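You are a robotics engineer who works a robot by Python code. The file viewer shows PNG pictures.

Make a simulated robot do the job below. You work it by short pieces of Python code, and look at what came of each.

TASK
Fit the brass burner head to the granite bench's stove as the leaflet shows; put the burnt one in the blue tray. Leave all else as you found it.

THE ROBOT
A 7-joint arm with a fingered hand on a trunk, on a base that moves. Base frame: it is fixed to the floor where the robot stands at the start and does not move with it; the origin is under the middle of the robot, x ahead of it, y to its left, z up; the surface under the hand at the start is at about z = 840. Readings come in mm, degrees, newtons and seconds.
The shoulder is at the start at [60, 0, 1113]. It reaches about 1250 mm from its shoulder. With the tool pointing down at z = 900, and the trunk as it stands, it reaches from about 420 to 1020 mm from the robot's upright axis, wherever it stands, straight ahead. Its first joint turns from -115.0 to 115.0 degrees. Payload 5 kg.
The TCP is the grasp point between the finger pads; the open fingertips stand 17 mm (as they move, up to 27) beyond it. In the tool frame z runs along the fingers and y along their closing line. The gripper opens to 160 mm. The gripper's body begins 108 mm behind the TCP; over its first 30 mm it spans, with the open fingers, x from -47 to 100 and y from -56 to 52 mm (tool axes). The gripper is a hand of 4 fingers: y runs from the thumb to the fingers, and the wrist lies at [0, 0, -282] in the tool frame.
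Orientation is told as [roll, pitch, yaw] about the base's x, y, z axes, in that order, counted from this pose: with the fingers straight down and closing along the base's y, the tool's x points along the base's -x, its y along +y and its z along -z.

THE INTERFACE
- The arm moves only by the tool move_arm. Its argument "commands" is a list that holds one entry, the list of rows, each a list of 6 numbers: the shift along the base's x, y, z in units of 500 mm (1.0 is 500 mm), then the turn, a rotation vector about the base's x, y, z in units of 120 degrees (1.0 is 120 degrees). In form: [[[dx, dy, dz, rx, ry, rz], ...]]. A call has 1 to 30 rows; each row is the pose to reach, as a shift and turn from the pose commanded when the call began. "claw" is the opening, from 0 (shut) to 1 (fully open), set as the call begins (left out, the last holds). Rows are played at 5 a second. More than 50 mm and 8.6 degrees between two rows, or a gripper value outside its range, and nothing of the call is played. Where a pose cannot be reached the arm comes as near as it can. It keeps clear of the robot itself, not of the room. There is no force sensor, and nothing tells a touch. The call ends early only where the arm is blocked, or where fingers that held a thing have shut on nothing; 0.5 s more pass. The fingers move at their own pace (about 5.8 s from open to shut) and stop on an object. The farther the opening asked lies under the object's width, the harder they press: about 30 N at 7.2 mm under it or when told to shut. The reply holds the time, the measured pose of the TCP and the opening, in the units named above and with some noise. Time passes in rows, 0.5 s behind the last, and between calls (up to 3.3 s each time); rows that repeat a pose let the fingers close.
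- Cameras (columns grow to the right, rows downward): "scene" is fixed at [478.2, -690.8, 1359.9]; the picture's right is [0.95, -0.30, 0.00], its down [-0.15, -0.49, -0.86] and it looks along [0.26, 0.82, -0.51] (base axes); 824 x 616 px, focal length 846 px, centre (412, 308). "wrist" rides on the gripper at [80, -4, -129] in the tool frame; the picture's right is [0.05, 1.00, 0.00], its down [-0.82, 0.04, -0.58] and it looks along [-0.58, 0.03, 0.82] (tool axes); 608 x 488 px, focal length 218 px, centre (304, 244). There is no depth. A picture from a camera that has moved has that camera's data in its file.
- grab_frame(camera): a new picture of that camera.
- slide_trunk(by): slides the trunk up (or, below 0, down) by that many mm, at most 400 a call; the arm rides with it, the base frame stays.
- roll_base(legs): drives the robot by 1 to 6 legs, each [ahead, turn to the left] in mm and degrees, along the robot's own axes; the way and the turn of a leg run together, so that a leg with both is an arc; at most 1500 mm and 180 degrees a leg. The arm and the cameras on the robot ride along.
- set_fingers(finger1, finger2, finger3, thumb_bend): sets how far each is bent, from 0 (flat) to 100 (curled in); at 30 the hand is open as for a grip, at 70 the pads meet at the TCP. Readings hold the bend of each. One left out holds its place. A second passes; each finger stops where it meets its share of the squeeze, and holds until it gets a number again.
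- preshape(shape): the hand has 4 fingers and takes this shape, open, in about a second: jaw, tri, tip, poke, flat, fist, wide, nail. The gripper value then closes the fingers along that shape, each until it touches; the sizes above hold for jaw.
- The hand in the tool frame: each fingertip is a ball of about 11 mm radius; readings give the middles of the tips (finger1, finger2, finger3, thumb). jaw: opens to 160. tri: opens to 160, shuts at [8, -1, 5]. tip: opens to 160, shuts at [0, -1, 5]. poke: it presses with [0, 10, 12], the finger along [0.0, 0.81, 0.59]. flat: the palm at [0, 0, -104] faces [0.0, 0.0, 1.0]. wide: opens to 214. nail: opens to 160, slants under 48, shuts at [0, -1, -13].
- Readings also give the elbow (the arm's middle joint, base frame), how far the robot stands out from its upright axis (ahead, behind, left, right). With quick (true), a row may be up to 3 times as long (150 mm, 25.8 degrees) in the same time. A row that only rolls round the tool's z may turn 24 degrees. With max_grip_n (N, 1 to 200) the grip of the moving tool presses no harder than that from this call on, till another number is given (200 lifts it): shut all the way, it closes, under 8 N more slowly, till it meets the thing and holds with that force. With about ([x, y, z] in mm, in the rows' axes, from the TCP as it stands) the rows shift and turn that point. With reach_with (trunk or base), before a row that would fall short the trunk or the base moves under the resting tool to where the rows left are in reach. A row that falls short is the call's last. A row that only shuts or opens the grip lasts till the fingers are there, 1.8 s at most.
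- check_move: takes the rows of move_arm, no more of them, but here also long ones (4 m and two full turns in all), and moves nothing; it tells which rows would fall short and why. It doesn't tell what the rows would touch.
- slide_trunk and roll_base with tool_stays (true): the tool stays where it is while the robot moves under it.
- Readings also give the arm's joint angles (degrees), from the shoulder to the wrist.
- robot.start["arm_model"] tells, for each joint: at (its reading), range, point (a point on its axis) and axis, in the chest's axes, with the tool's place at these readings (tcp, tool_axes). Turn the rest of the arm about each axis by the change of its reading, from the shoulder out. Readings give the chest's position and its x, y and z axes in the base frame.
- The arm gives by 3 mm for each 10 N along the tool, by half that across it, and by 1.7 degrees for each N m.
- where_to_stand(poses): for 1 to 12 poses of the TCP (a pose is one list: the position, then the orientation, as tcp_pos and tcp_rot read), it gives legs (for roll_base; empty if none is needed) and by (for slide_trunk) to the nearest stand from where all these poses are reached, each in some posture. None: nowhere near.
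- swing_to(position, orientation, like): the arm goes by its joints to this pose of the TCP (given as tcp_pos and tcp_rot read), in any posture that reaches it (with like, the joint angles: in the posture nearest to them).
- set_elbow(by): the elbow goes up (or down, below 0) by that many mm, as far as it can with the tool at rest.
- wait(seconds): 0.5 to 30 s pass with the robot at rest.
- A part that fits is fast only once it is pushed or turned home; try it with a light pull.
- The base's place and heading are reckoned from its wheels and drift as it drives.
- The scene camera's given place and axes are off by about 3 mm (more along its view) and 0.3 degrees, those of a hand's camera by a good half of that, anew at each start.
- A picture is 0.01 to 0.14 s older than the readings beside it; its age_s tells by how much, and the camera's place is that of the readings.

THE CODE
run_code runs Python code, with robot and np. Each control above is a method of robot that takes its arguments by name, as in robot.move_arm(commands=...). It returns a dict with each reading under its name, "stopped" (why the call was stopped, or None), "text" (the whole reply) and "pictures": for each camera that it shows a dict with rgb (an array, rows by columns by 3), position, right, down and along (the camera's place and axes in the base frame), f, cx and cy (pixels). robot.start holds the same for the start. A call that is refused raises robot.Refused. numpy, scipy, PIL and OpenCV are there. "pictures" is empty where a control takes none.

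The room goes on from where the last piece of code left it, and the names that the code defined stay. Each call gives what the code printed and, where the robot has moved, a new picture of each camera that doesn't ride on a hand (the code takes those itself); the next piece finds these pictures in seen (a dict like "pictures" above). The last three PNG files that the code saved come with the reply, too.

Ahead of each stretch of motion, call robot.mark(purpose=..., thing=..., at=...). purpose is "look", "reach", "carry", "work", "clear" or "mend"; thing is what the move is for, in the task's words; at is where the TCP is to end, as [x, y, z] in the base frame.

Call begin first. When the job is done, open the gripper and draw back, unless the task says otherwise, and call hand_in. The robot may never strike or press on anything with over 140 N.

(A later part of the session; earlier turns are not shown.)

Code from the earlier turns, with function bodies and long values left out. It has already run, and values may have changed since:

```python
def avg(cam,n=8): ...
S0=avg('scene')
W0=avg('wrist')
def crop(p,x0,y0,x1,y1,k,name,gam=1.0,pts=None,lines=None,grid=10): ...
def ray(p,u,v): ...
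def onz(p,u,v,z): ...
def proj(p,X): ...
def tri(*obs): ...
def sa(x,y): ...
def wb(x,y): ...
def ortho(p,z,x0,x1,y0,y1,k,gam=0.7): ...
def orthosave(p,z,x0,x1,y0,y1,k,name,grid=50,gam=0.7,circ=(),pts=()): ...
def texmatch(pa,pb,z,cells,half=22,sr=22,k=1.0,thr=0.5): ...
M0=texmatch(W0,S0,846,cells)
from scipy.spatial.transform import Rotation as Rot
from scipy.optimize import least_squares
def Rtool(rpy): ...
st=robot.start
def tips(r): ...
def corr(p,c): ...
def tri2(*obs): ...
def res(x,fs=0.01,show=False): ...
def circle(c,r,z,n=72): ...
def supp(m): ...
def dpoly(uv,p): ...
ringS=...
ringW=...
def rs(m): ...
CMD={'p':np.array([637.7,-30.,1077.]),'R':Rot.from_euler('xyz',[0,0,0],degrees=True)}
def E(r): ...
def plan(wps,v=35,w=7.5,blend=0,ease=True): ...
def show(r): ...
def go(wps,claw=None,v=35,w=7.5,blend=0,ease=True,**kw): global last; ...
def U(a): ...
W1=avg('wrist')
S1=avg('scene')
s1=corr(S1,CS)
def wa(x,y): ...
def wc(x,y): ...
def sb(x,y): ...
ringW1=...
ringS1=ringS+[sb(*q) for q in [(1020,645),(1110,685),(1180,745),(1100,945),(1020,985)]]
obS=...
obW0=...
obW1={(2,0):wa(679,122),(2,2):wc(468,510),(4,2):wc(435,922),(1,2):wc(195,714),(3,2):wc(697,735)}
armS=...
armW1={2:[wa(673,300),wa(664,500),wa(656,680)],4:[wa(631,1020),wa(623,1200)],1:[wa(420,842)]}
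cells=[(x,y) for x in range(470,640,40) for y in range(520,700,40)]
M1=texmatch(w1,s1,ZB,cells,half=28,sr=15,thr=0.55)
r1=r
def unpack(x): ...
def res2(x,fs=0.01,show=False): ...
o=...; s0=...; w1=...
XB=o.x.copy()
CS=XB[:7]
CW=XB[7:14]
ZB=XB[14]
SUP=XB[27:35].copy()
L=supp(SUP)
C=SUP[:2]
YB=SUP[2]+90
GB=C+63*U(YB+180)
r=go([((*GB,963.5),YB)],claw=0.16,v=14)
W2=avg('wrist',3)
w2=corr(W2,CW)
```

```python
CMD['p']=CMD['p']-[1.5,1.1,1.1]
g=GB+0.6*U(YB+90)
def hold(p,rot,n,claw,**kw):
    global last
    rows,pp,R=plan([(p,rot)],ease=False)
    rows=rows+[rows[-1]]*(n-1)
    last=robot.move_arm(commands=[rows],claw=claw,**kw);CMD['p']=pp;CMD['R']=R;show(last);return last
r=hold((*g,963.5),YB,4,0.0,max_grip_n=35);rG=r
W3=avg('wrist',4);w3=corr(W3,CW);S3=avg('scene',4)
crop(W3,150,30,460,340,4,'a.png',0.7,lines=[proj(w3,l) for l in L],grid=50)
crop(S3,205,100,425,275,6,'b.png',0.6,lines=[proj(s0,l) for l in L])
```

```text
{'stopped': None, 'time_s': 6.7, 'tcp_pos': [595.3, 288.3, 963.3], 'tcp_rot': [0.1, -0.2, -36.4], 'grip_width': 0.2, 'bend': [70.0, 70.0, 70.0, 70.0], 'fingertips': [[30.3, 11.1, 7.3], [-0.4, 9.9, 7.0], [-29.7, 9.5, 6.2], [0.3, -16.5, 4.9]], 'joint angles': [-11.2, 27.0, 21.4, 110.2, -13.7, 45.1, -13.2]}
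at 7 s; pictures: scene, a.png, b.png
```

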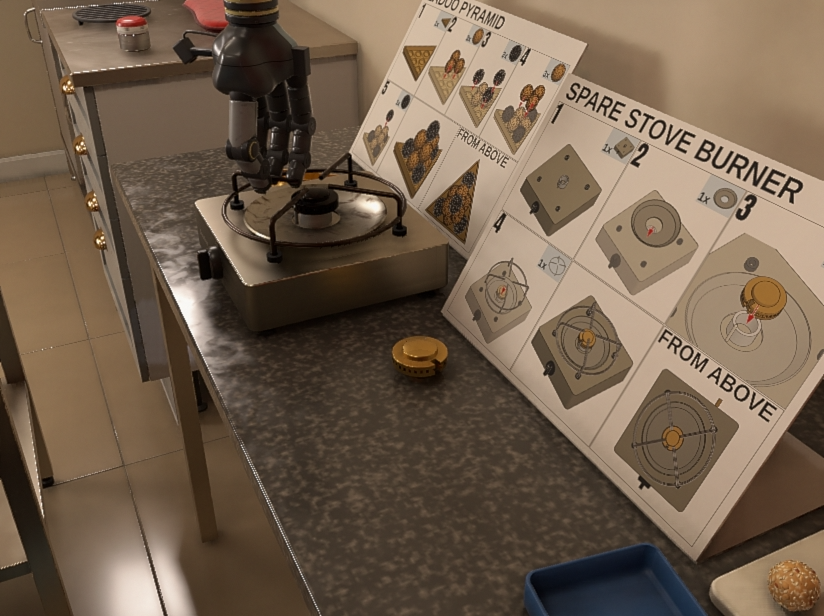

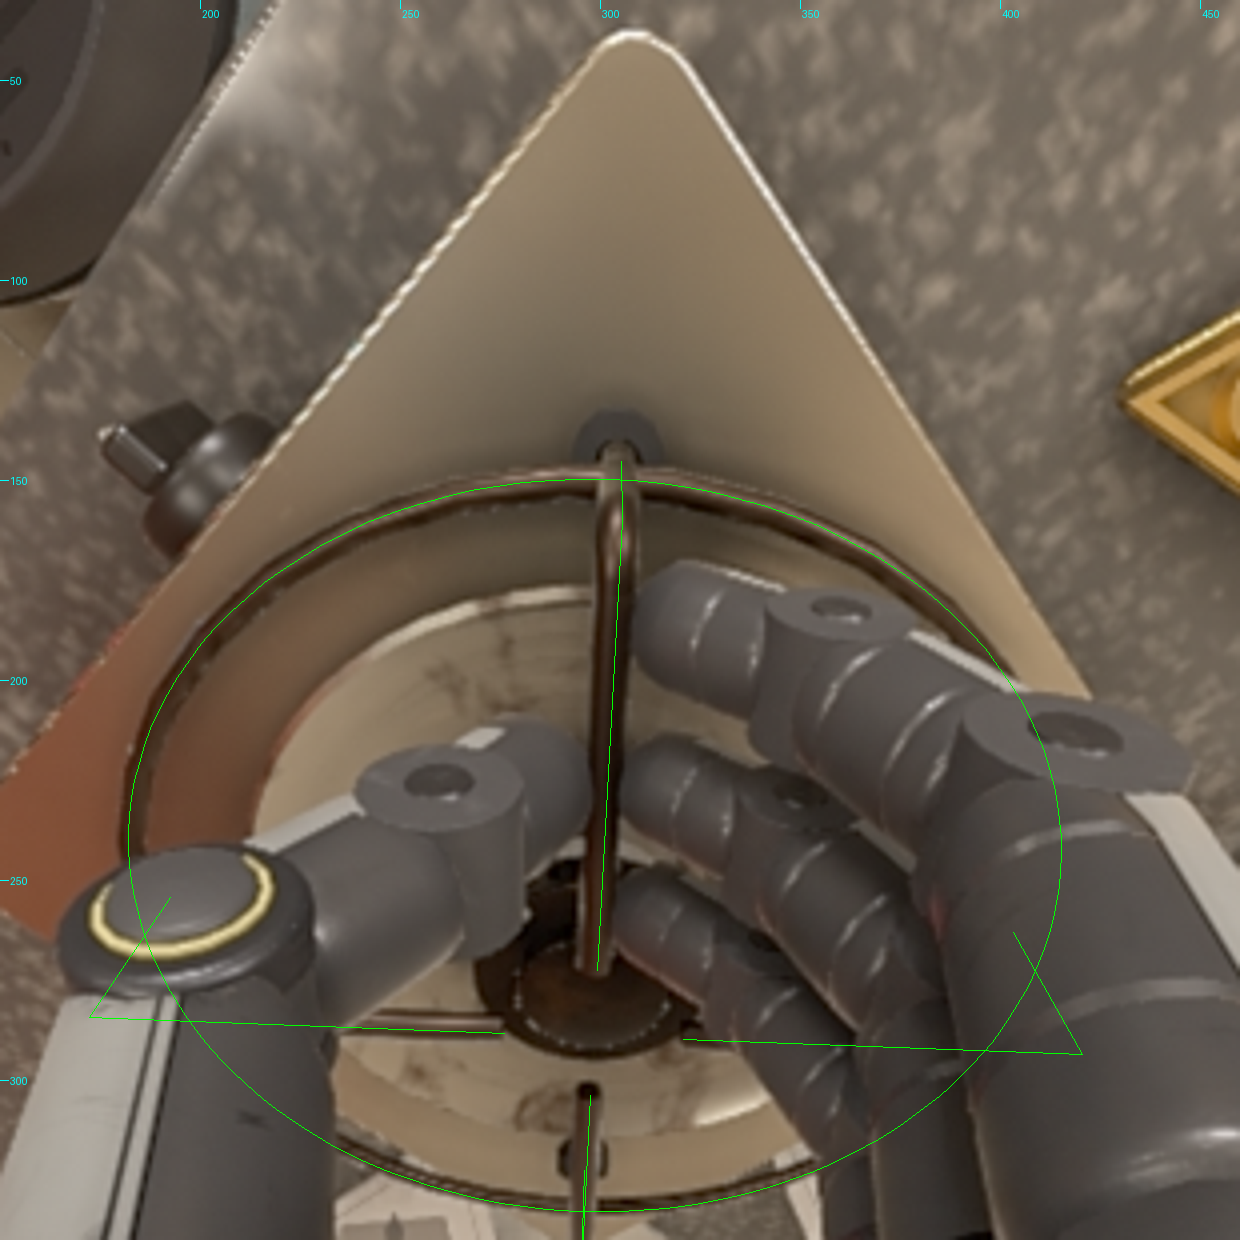

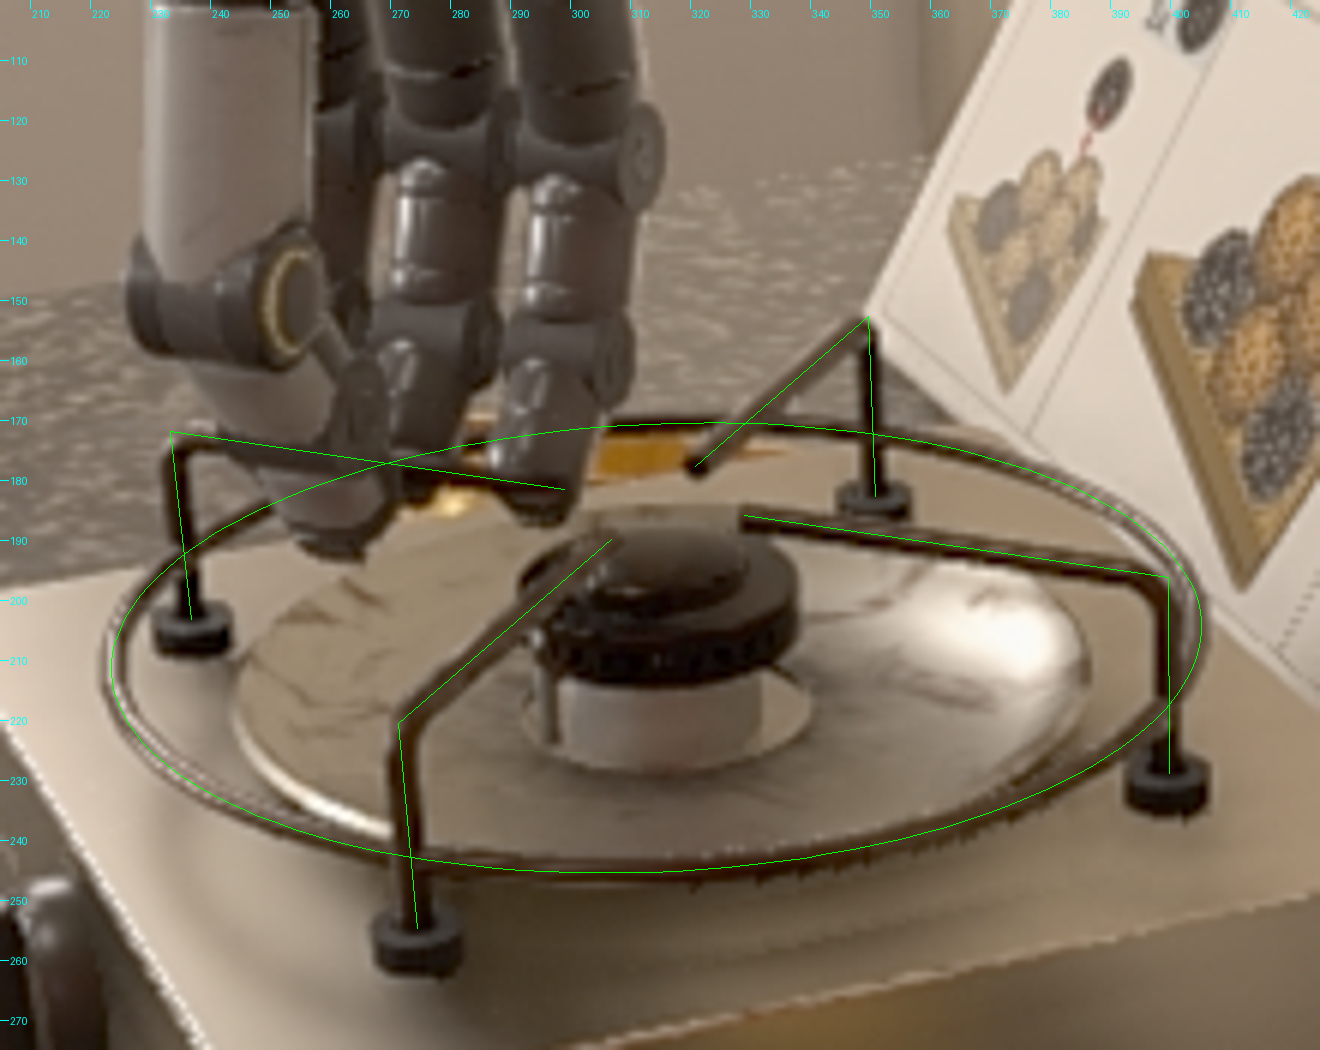

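```python
PARK=np.array([645.,-165]);gp=g+PARK-C
robot.mark(purpose='carry',thing='pan support, aside onto the bench',at=[*gp,894])
r=go([((*g,1010),YB)],v=7)
W4=avg('wrist',4);w4=corr(W4,CW);S4=avg('scene',4);r4=r
d=np.array(r['tcp_pos'])-rG['tcp_pos']
crop(W4,150,30,460,340,4,'a.png',0.7,lines=[proj(w4,l+d) for l in L],grid=50)
crop(S4,205,80,425,275,6,'b.png',0.6,lines=[proj(s0,l+d) for l in L])
```

```text
9 rows; cmd [ 594.6  287.9 1010. ]
{'stopped': None, 'time_s': 9.0, 'tcp_pos': [599.2, 285.0, 1006.1], 'tcp_rot': [0.1, -0.3, -36.4], 'grip_width': 1.8, 'bend': [71.0, 70.0, 71.0, 69.0], 'fingertips': [[29.8, 7.1, 5.2], [0.4, 9.8, 6.4], [-30.2, 7.9, 4.7], [0.3, -14.3, 3.3]], 'joint angles': [-10.0, 23.9, 22.3, 108.4, -12.1, 49.7, -15.2]}
at 9 s; pictures: scene, a.png, b.png
```

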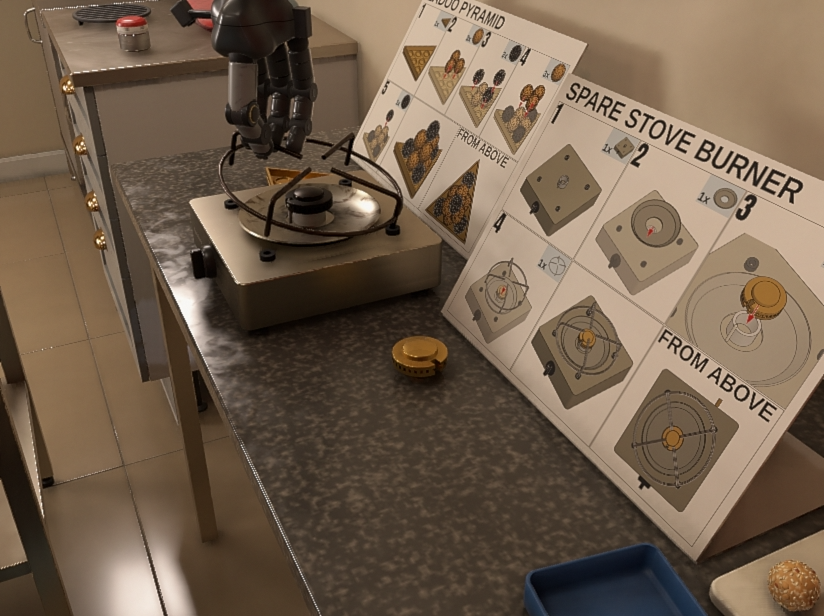

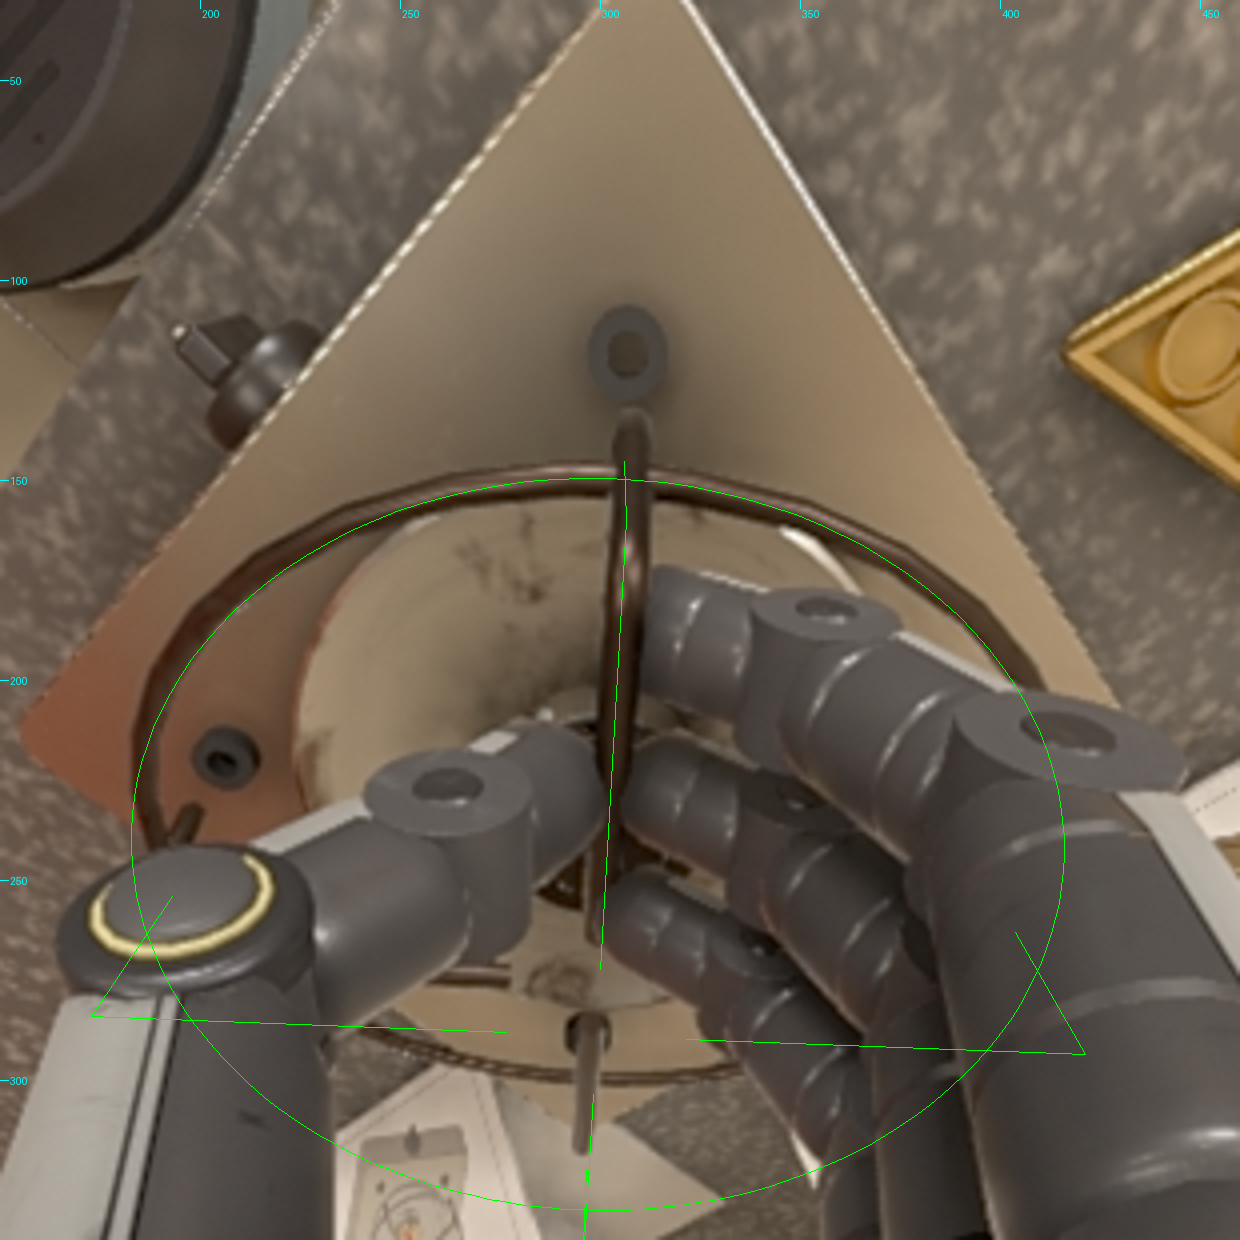

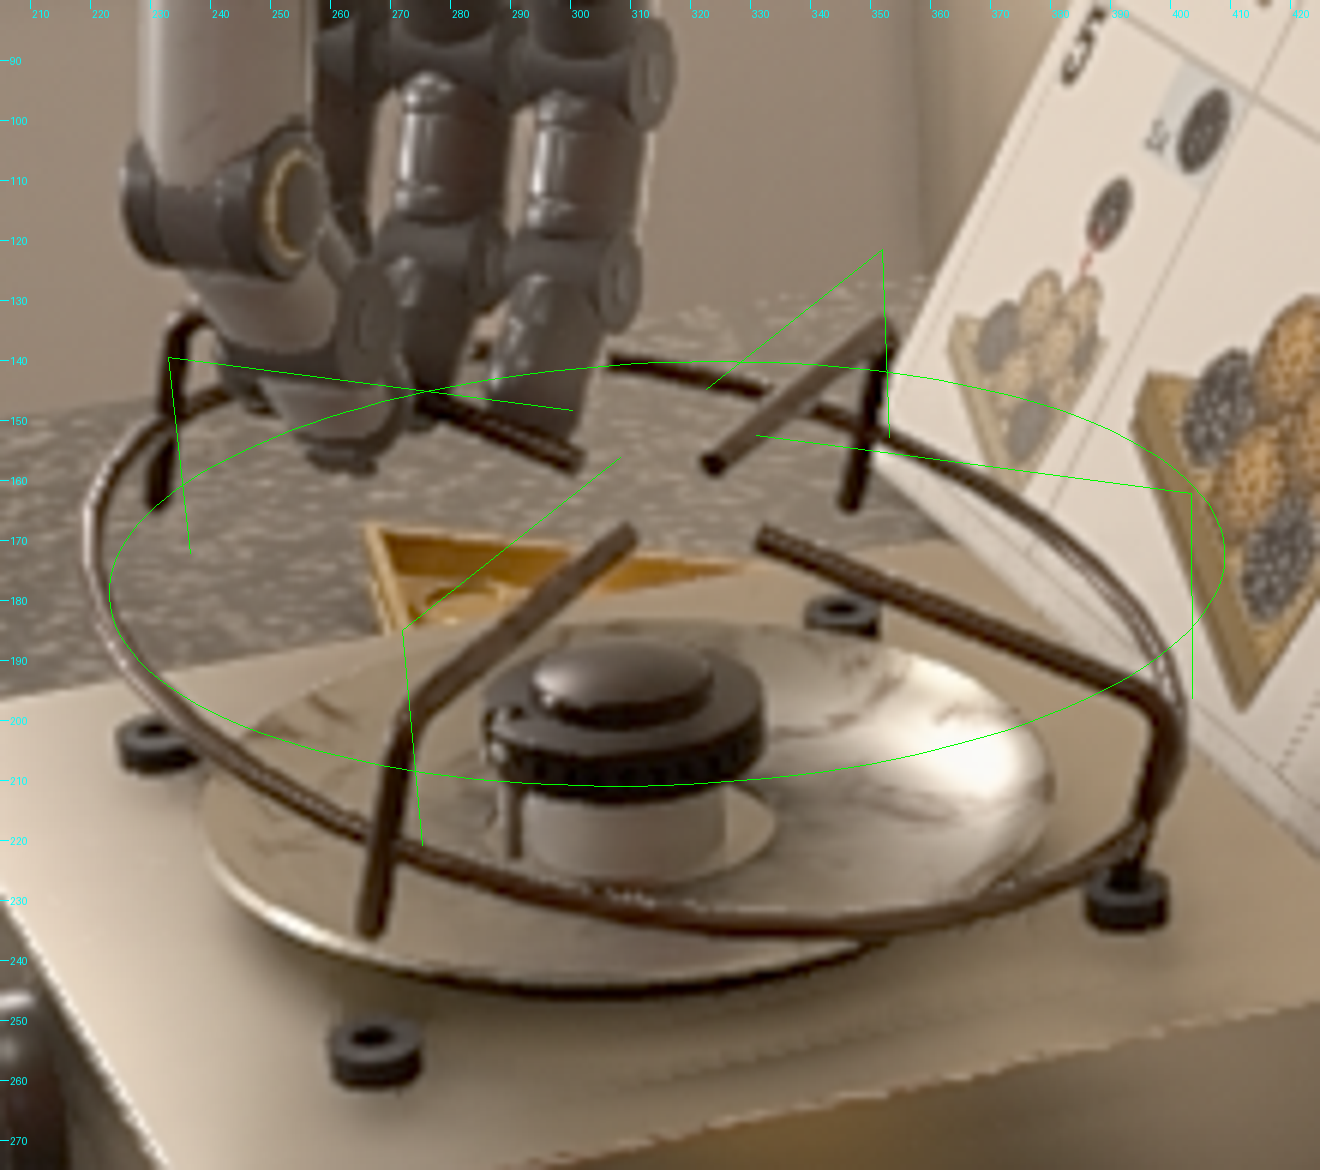

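```python
def s4(x,y): return np.array([205+x/6,80+y/6])
def w4p(x,y): return np.array([150+x/4,30+y/4])
so=np.array([onz(s0,*s4(*q),917.2) for q in [(374,1036),(157,731),(841,608),(1127,885)]])
print(so.round(1),(so-np.array([l[0] for l in L[1:]])).round(1))
print('wrist A,B',onz(w4,*w4p(220,760),917.2),onz(w4,*w4p(628,355),917.2))
print(tri((s0,*s4(374,1036)),(w4,*w4p(220,760))),tri((s0,*s4(157,731)),(w4,*w4p(628,355))))
def body(zf=911.5):
    m=SUP.copy();m[7]=zf;return [l-np.array([*SUP[:2],SUP[5]]) for l in supp(m)]
def placed(x,zf=911.5): 
    R=Rot.from_rotvec(np.radians(x[3:6]));return [R.apply(l)+x[:3] for l in body(zf)]
oS={(1,0):s4(370,930),(2,0):s4(157,505),(3,0):s4(850,505),(1,2):s4(630,535),(2,2):s4(580,464),(3,2):s4(712,465),(4,2):s4(760,538)}
oW={(1,0):w4p(193,810),(2,0):w4p(632,424),(1,2):w4p(511,976),(4,2):w4p(593,1020)}
rS=[s4(*q) for q in [(92,540),(130,665),(260,780),(500,875),(750,920),(950,905),(1080,862),(1120,585),(1000,485),(700,374)]]
rW=[w4p(*q) for q in [(145,730),(200,615),(330,520),(480,483),(750,487),(900,548),(1000,640),(450,1052),(660,1077)]]
def rf(x):
    M=placed(x,x[6]);e=[]
    for cam,ob,rr in((s0,oS,rS),(w4,oW,rW)):
        for (i,j),q in ob.items(): e+=list(proj(cam,M[i][j])-q)
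        e+=[dpoly(proj(cam,M[0]),q) for q in rr]
    return e
o=least_squares(rf,[645,250,985,0,0,0,912]);print(o.x.round(2),np.std(o.fun));M=placed(o.x,o.x[6]);print([m[0].round(1) for m in M[1:]])
Rb=Rot.from_rotvec(np.radians(o.x[3:6]))
pin_=np.array(r4['tcp_pos'])+Rtool(r4['tcp_rot'])@[0,-2,4.5]
b=Rb.inv().apply(pin_-o.x[:3]);print('pinch in body',b,b[:2]@U(YB+180),b[:2]@U(YB+90))
```

```text
[[572.6 168.6 917.2]
 [549.8 321.8 917.2]
 [704.1 345.6 917.2]
 [726.5 190.6 917.2]] [[-7.   7.2  0. ]
 [-6.5  6.4  0. ]
 [-6.2  7.   0. ]
 [-7.1  5.9  0. ]]
wrist A,B [570.39130858 167.44595007 917.2       ] [549.77593034 320.03136995 917.2       ]
(array([571.4, 167.5, 917.6]), [array([-0.9,  0.3]), array([0.6, 0.8])]) (array([549.7, 320.1, 918. ]), [array([-0.,  0.]), array([0., 0.])])
[648.58 246.97 986.51   9.18  11.18  -0.45 913.11] 0.9212397182086615
[array([573.5, 166.4, 940.3]), array([554.2, 318.2, 969.1]), array([705.8, 342.4, 943. ]), array([725.1, 190.6, 914.2])]
pinch in body [-52.22482304  37.14879646  -0.92367673] 64.08034063071271 -1.0840504414994174
at 9 s; pictures: none, as the robot has not moved
```

```python
SH=np.array([-7.0,5.6]);SUP0=SUP.copy();SUP[:2]+=SH;C=SUP[:2];L=supp(SUP)
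gend=np.array([594.6,288.2])+SH
robot.mark(purpose='mend',thing='pan support, back into its sockets',at=[*gend,963.5])
wps=[]
for th in np.linspace(27,14.9,7):
    h=180.2*(np.cos(np.radians(th))-np.cos(np.radians(14.9)));z=180.2*(np.sin(np.radians(th))-np.sin(np.radians(14.9)))
    wps.append(((*(gend+h*U(YB+180)),963.5+z),YB))
r=go(wps,v=8)
W5=avg('wrist',4);w5=corr(W5,CW);S5=avg('scene',4)
crop(W5,150,30,460,340,4,'a.png',0.7,lines=[proj(w5,l) for l in L],grid=50)
crop(S5,205,80,425,275,6,'b.png',0.6,lines=[proj(s0,l) for l in L])
```

```text
9 rows; cmd [587.6 293.8 963.5]
{'stopped': None, 'time_s': 11.2, 'tcp_pos': [590.1, 294.6, 961.5], 'tcp_rot': [0.0, 0.1, -36.4], 'grip_width': 0.0, 'bend': [75.0, 69.0, 74.0, 75.0], 'fingertips': [[30.7, -2.6, 1.2], [-0.1, 13.5, 6.7], [-30.4, -0.1, 3.2], [-0.7, -2.7, -1.0]], 'joint angles': [-11.8, 27.1, 21.4, 110.3, -13.5, 45.1, -12.9]}
at 11 s; pictures: scene, a.png, b.png
```

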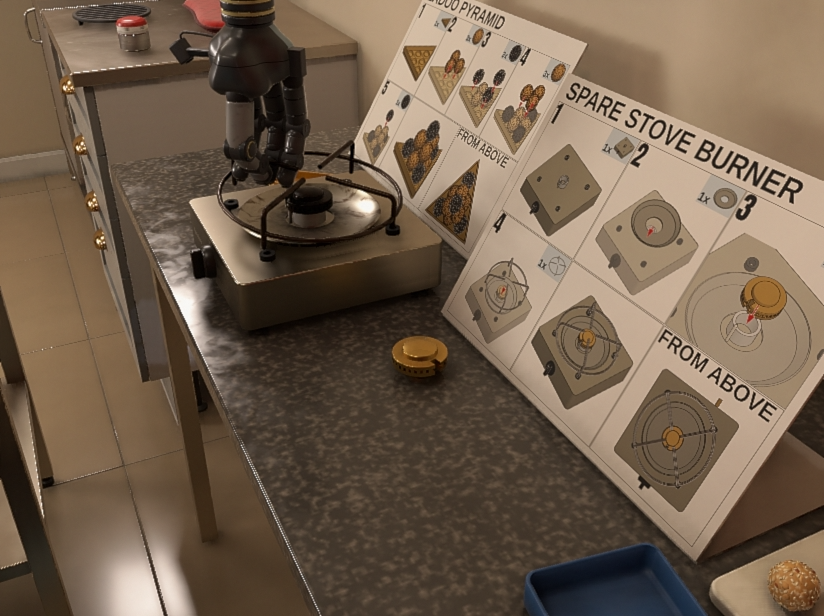

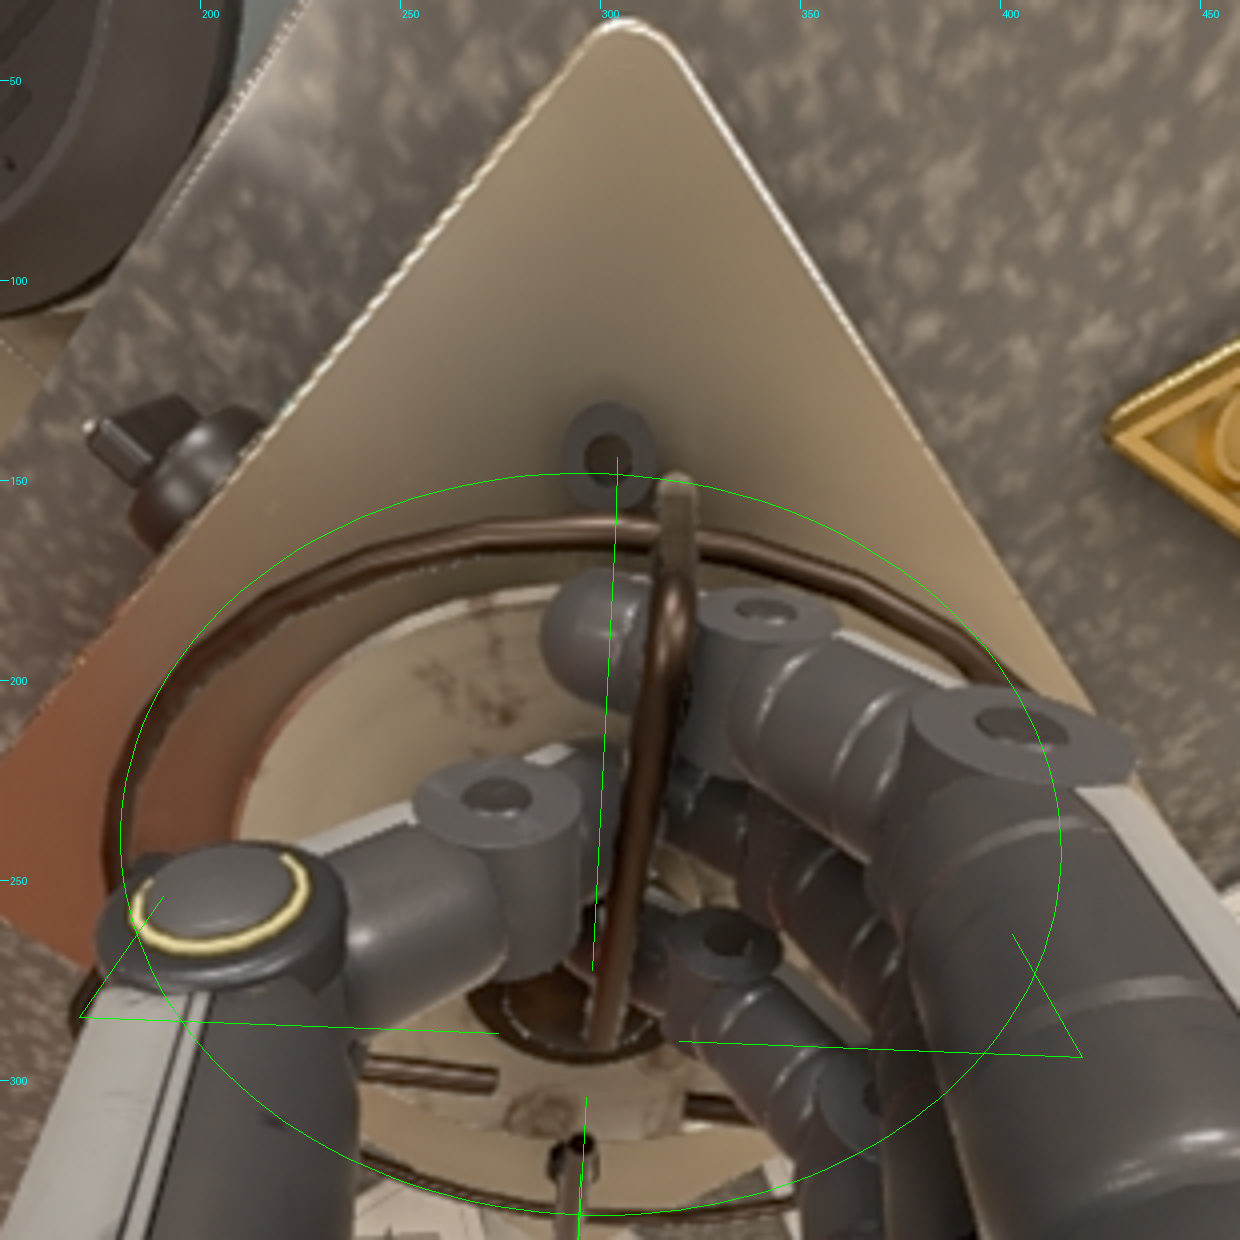

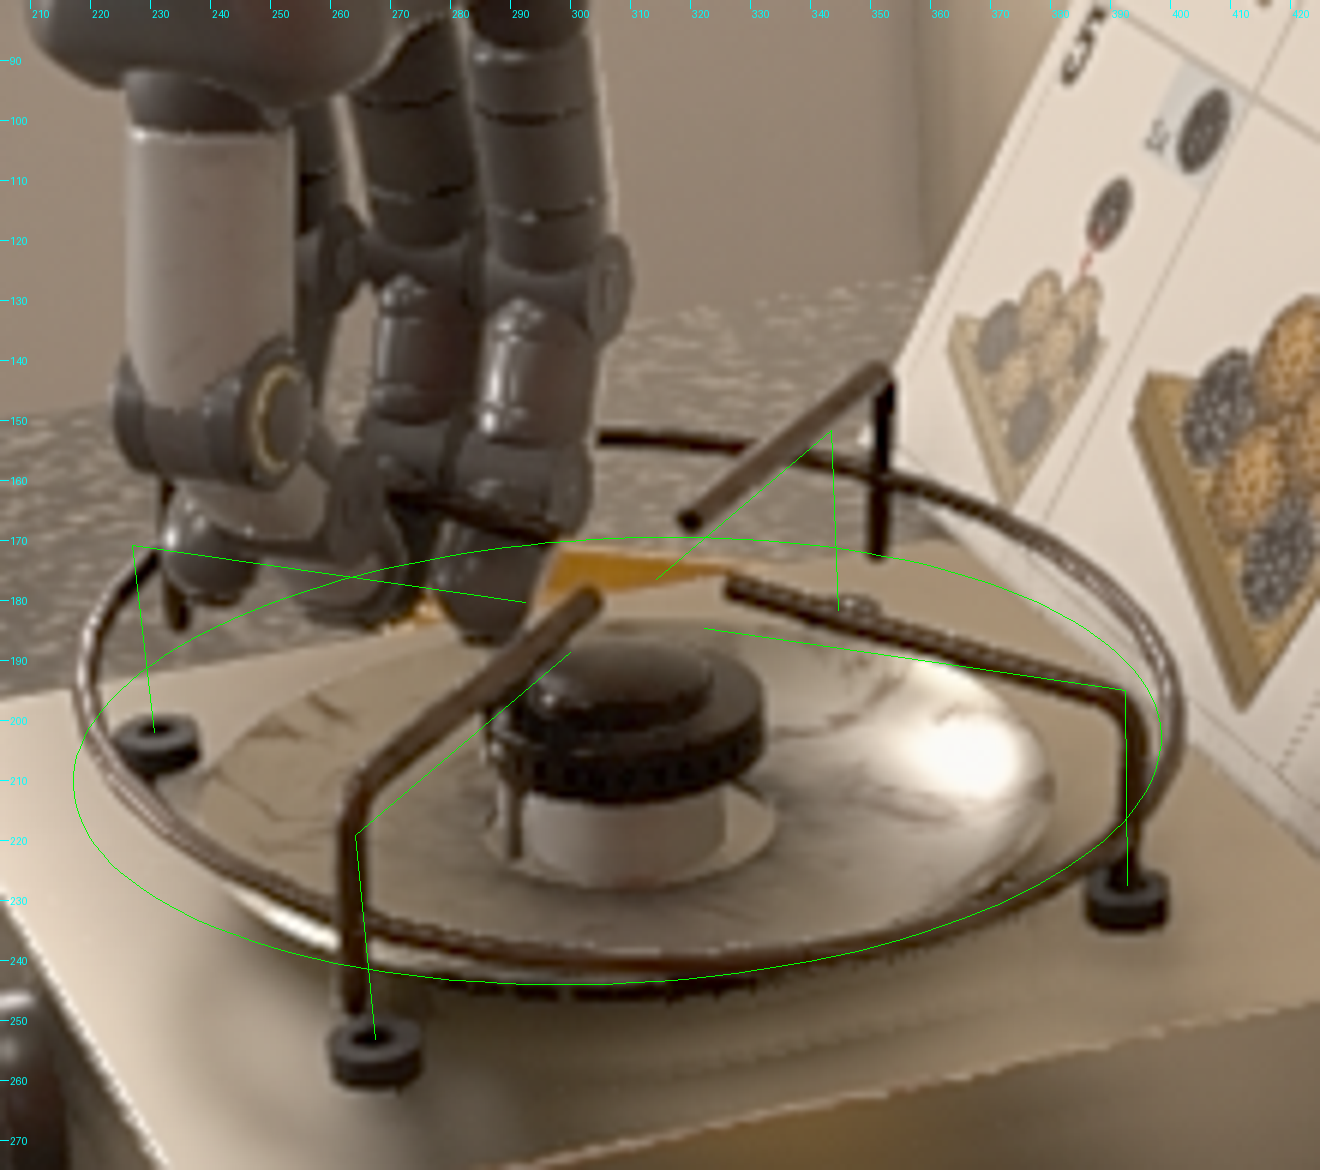

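```python
r5=r
def fitsup(views,x0,zf=913):
    def rf(x):
        M=placed(x,zf);e=[]
        for cam,ob,rr in views:
            for (i,j),q in ob.items(): e+=list(proj(cam,M[i][j])-q)
            e+=[dpoly(proj(cam,M[0]),q) for q in rr]
        return e
    o=least_squares(rf,x0);M=placed(o.x,zf);print('pose',o.x.round(2),'rms',np.std(o.fun).round(2));print('feet-sockets',[(m[0]-l[0]).round(1) for m,l in zip(M[1:],L[1:])]);return o.x,M
x5,M=fitsup([(s0,{(1,0):s4(352,1005),(2,0):s4(178,623),(3,0):s4(878,553),(1,2):s4(596,598),(3,2):s4(690,521),(4,2):s4(727,586)},[s4(*q) for q in [(85,690),(130,780),(260,880),(500,945),(750,963),(950,935),(1080,875),(1165,665),(1050,545),(650,440)]]),
 (w5,{(2,0):w4p(677,489),(1,2):w4p(497,1080),(3,2):w4p(686,1105),(4,2):w4p(580,1146),(2,2):w4p(602,1038)},[w4p(*q) for q in [(115,830),(145,720),(260,600),(440,543),(580,530),(850,585),(960,655),(430,1180)]])],[640,256,970,0,0,0])
print('wire in tool',((M[2][1:]-r5['tcp_pos'])@Rtool(r5['tcp_rot'])).round(1))
print('socket B',onz(w5,*w4p(609,456),917.2),L[2][0], 'before',onz(w3,*w4p(618,461),917.2),supp(SUP0)[2][0])
print('seated wire in tool',((L[2][1:]-r5['tcp_pos'])@Rtool(r5['tcp_rot'])).round(1))
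```

```text
pose [642.93 253.32 971.46   6.11   3.93  -3.75] rms 1.02
feet-sockets [array([-3.8,  7.4,  3.7]), array([ 6.9,  7.7, 21.4]), array([ 7.8, -2. , 12.7]), array([-2.9, -2.2, -5. ])]
wire in tool [[ 42.1   5.  -23. ]
 [-47.3  -0.6 -12.4]]
socket B [548.30298922 319.7916842  917.2       ] [549.3221113  320.9633301  917.17040272] before [555.86079668 314.94661825 917.2       ] [556.3221113  315.3633301  917.17040272]
seated wire in tool [[ 48.5  -3.    2.1]
 [-41.7  -3.    2. ]]
at 11 s; pictures: none, as the robot has not moved
```

```python
g2=gend-1.5*U(YB+90)
r=hold((*g2,962.5),YB,8,0.09);r6=r
W6=avg('wrist',4);w6=corr(W6,CW);S6=avg('scene',4)
crop(W6,150,30,460,340,4,'a.png',0.7,lines=[proj(w6,l) for l in L],grid=50)
crop(S6,205,80,425,275,6,'b.png',0.6,lines=[proj(s0,l) for l in L])
```

```text
{'stopped': None, 'time_s': 12.9, 'tcp_pos': [587.6, 294.0, 960.6], 'tcp_rot': [0.0, 0.0, -36.4], 'grip_width': 15.3, 'bend': [66.0, 67.0, 66.0, 66.0], 'fingertips': [[30.1, 17.9, 6.9], [1.1, 16.8, 5.8], [-30.6, 17.4, 5.8], [-0.4, -20.1, 4.3]], 'joint angles': [-11.8, 27.0, 21.4, 110.6, -13.5, 44.8, -12.8]}
at 13 s; pictures: scene, a.png, b.png
```

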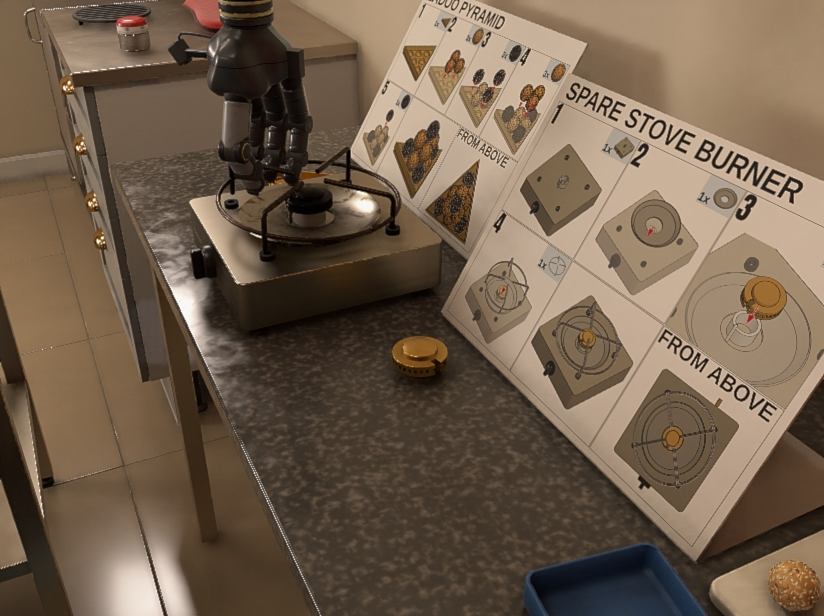

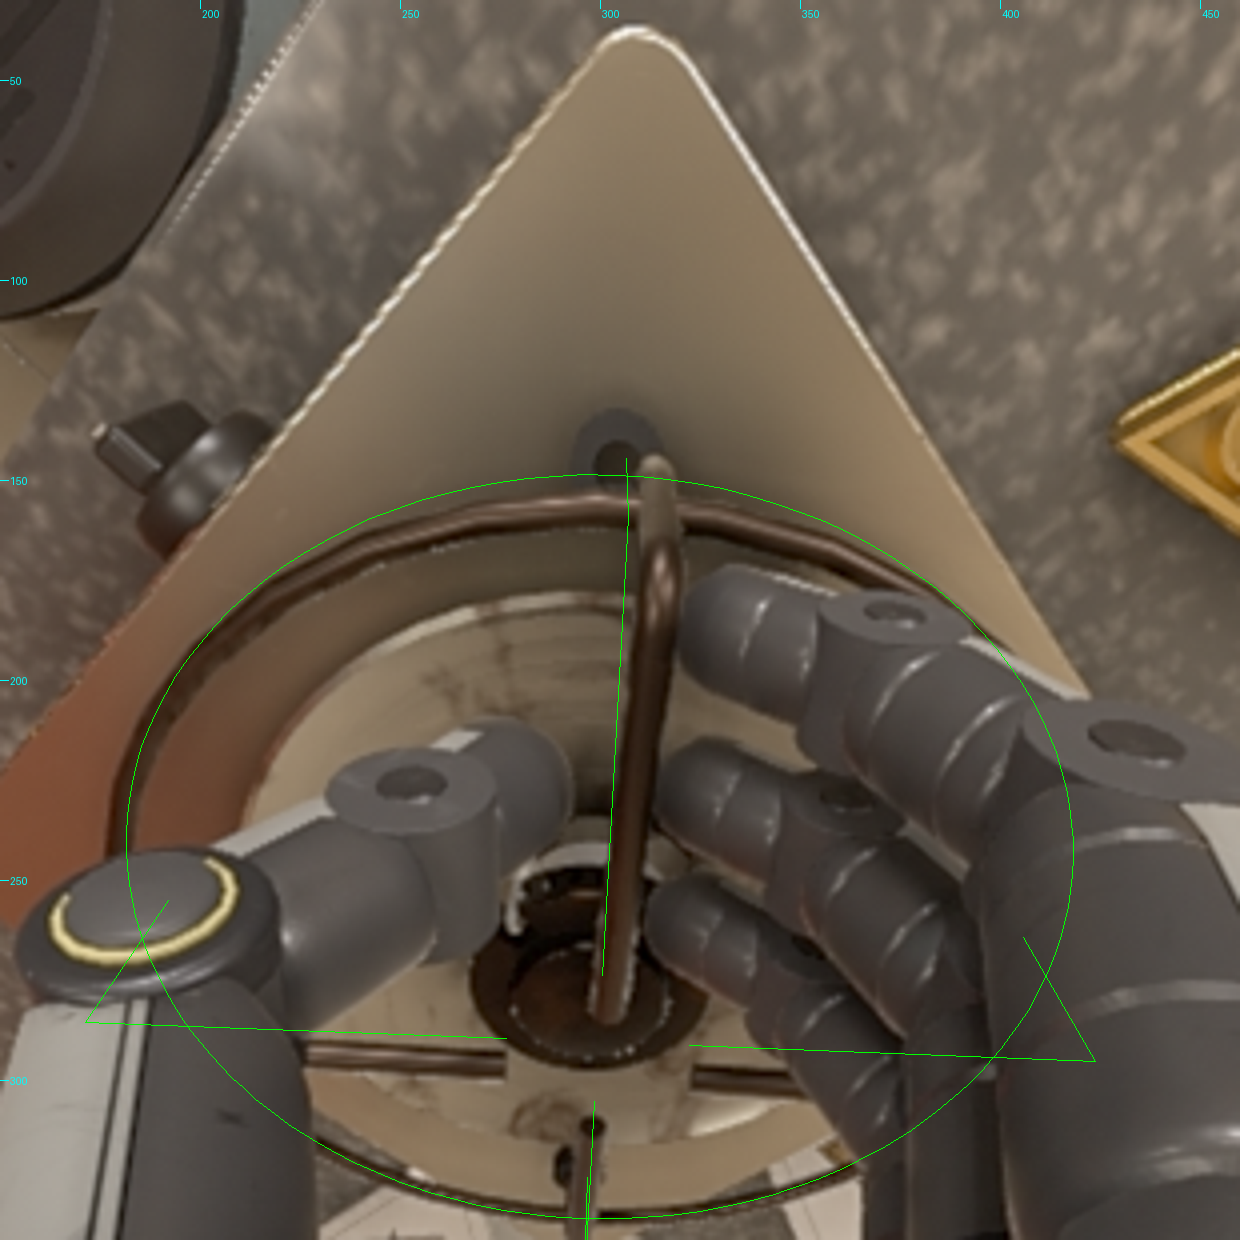

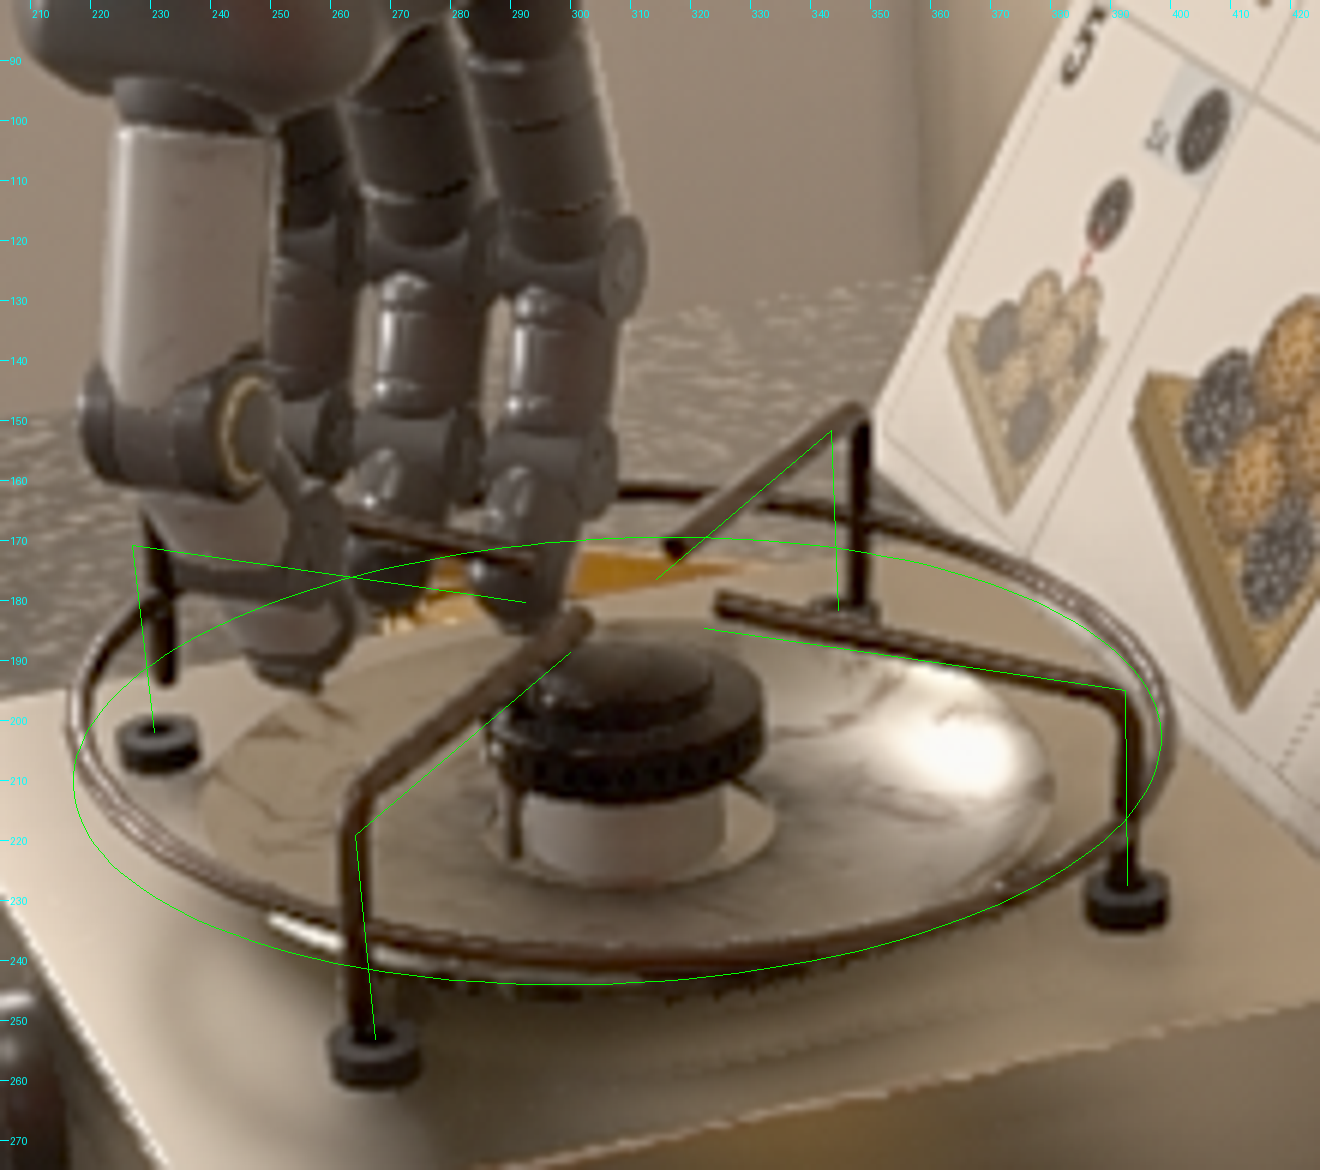

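```python
x6,M=fitsup([(s0,{(2,0):s4(165,678),(1,2):s4(586,619),(3,2):s4(676,545),(4,2):s4(719,603),(2,2):s4(533,558)},[s4(*q) for q in [(78,710),(130,805),(260,895),(500,950),(750,958),(950,928),(1080,865),(1160,690),(1050,580),(660,493)]]),
 (w6,{(2,0):w4p(655,471),(1,2):w4p(504,1064),(3,2):w4p(693,1078),(4,2):w4p(592,1127),(2,2):w4p(611,1010)},[w4p(*q) for q in [(118,830),(150,715),(260,598),(440,526),(580,511),(850,565),(430,1178),(700,1212)]])],x5)
print('wire in tool',((M[2][1:]-r6['tcp_pos'])@Rtool(r6['tcp_rot'])).round(1))
print('socket B',onz(w6,*w4p(618,463),917.2),L[2][0])
crop(S6,250,235,285,265,20,'a.png',0.5);crop(S6,330,165,365,195,20,'b.png',0.5)
```

```text
pose [641.14 254.66 966.3    2.8    3.5   -1.94] rms 1.06
feet-sockets [array([-2.6,  3.6,  2.6]), array([ 2.9,  4.1, 11.4]), array([ 3.4, -0.9,  3. ]), array([-2.1, -1.4, -5.8])]
wire in tool [[ 43.3   3.8 -14.3]
 [-46.6   0.8  -7.3]]
socket B [549.14809383 319.16918119 917.2       ] [549.3221113  320.9633301  917.17040272]
at 13 s; pictures: a.png, b.png
```

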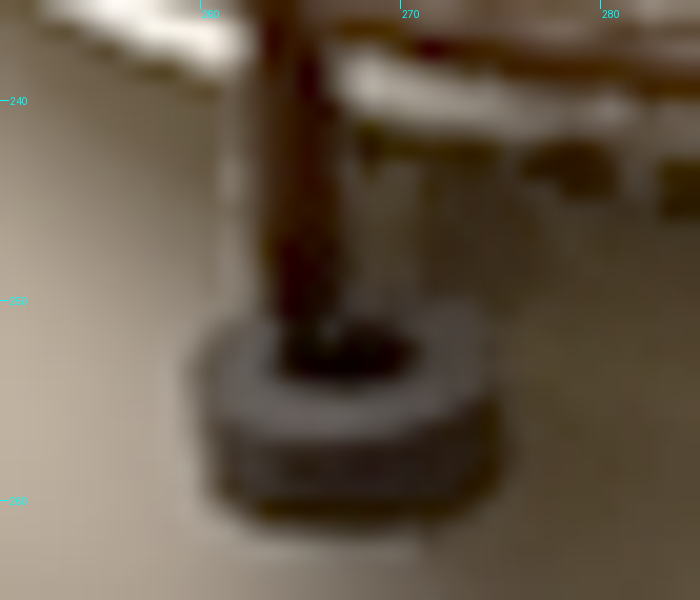

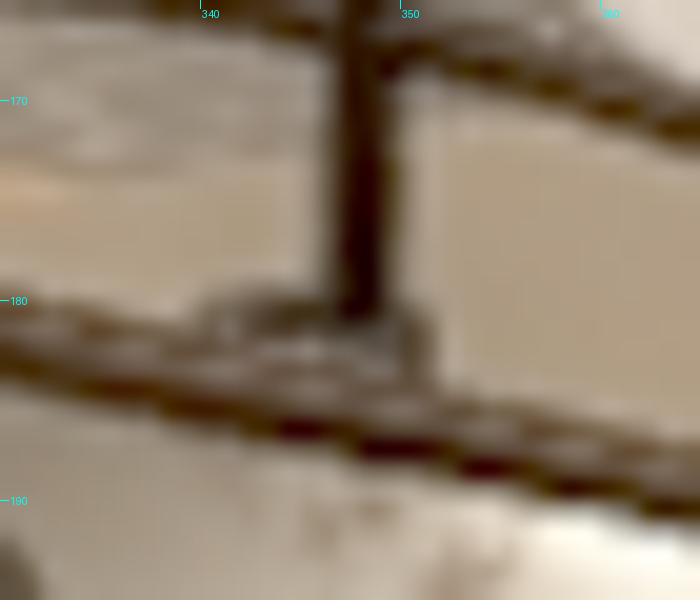

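```python
r=go([((*(g2+1.0*U(YB+90)),979),YB),((*(g2-5*U(YB+90)),979),YB)],v=6);r7=r
W7=avg('wrist',4);w7=corr(W7,CW);S7=avg('scene',4)
crop(W7,150,30,460,340,4,'a.png',0.7,lines=[proj(w7,l) for l in L],grid=50)
crop(S7,205,80,425,275,6,'b.png',0.6,lines=[proj(s0,l) for l in L])
```

```text
6 rows; cmd [583.7 288.6 979. ]
{'stopped': None, 'time_s': 14.5, 'tcp_pos': [585.1, 289.4, 978.1], 'tcp_rot': [0.0, 0.0, -36.4], 'grip_width': 15.4, 'bend': [66.0, 66.0, 66.0, 66.0], 'fingertips': [[30.1, 17.9, 6.9], [-0.2, 17.7, 6.3], [-30.6, 17.4, 5.8], [-0.4, -20.1, 4.3]], 'joint angles': [-11.1, 25.2, 21.9, 110.8, -12.7, 46.3, -13.6]}
at 15 s; pictures: scene, a.png, b.png
```

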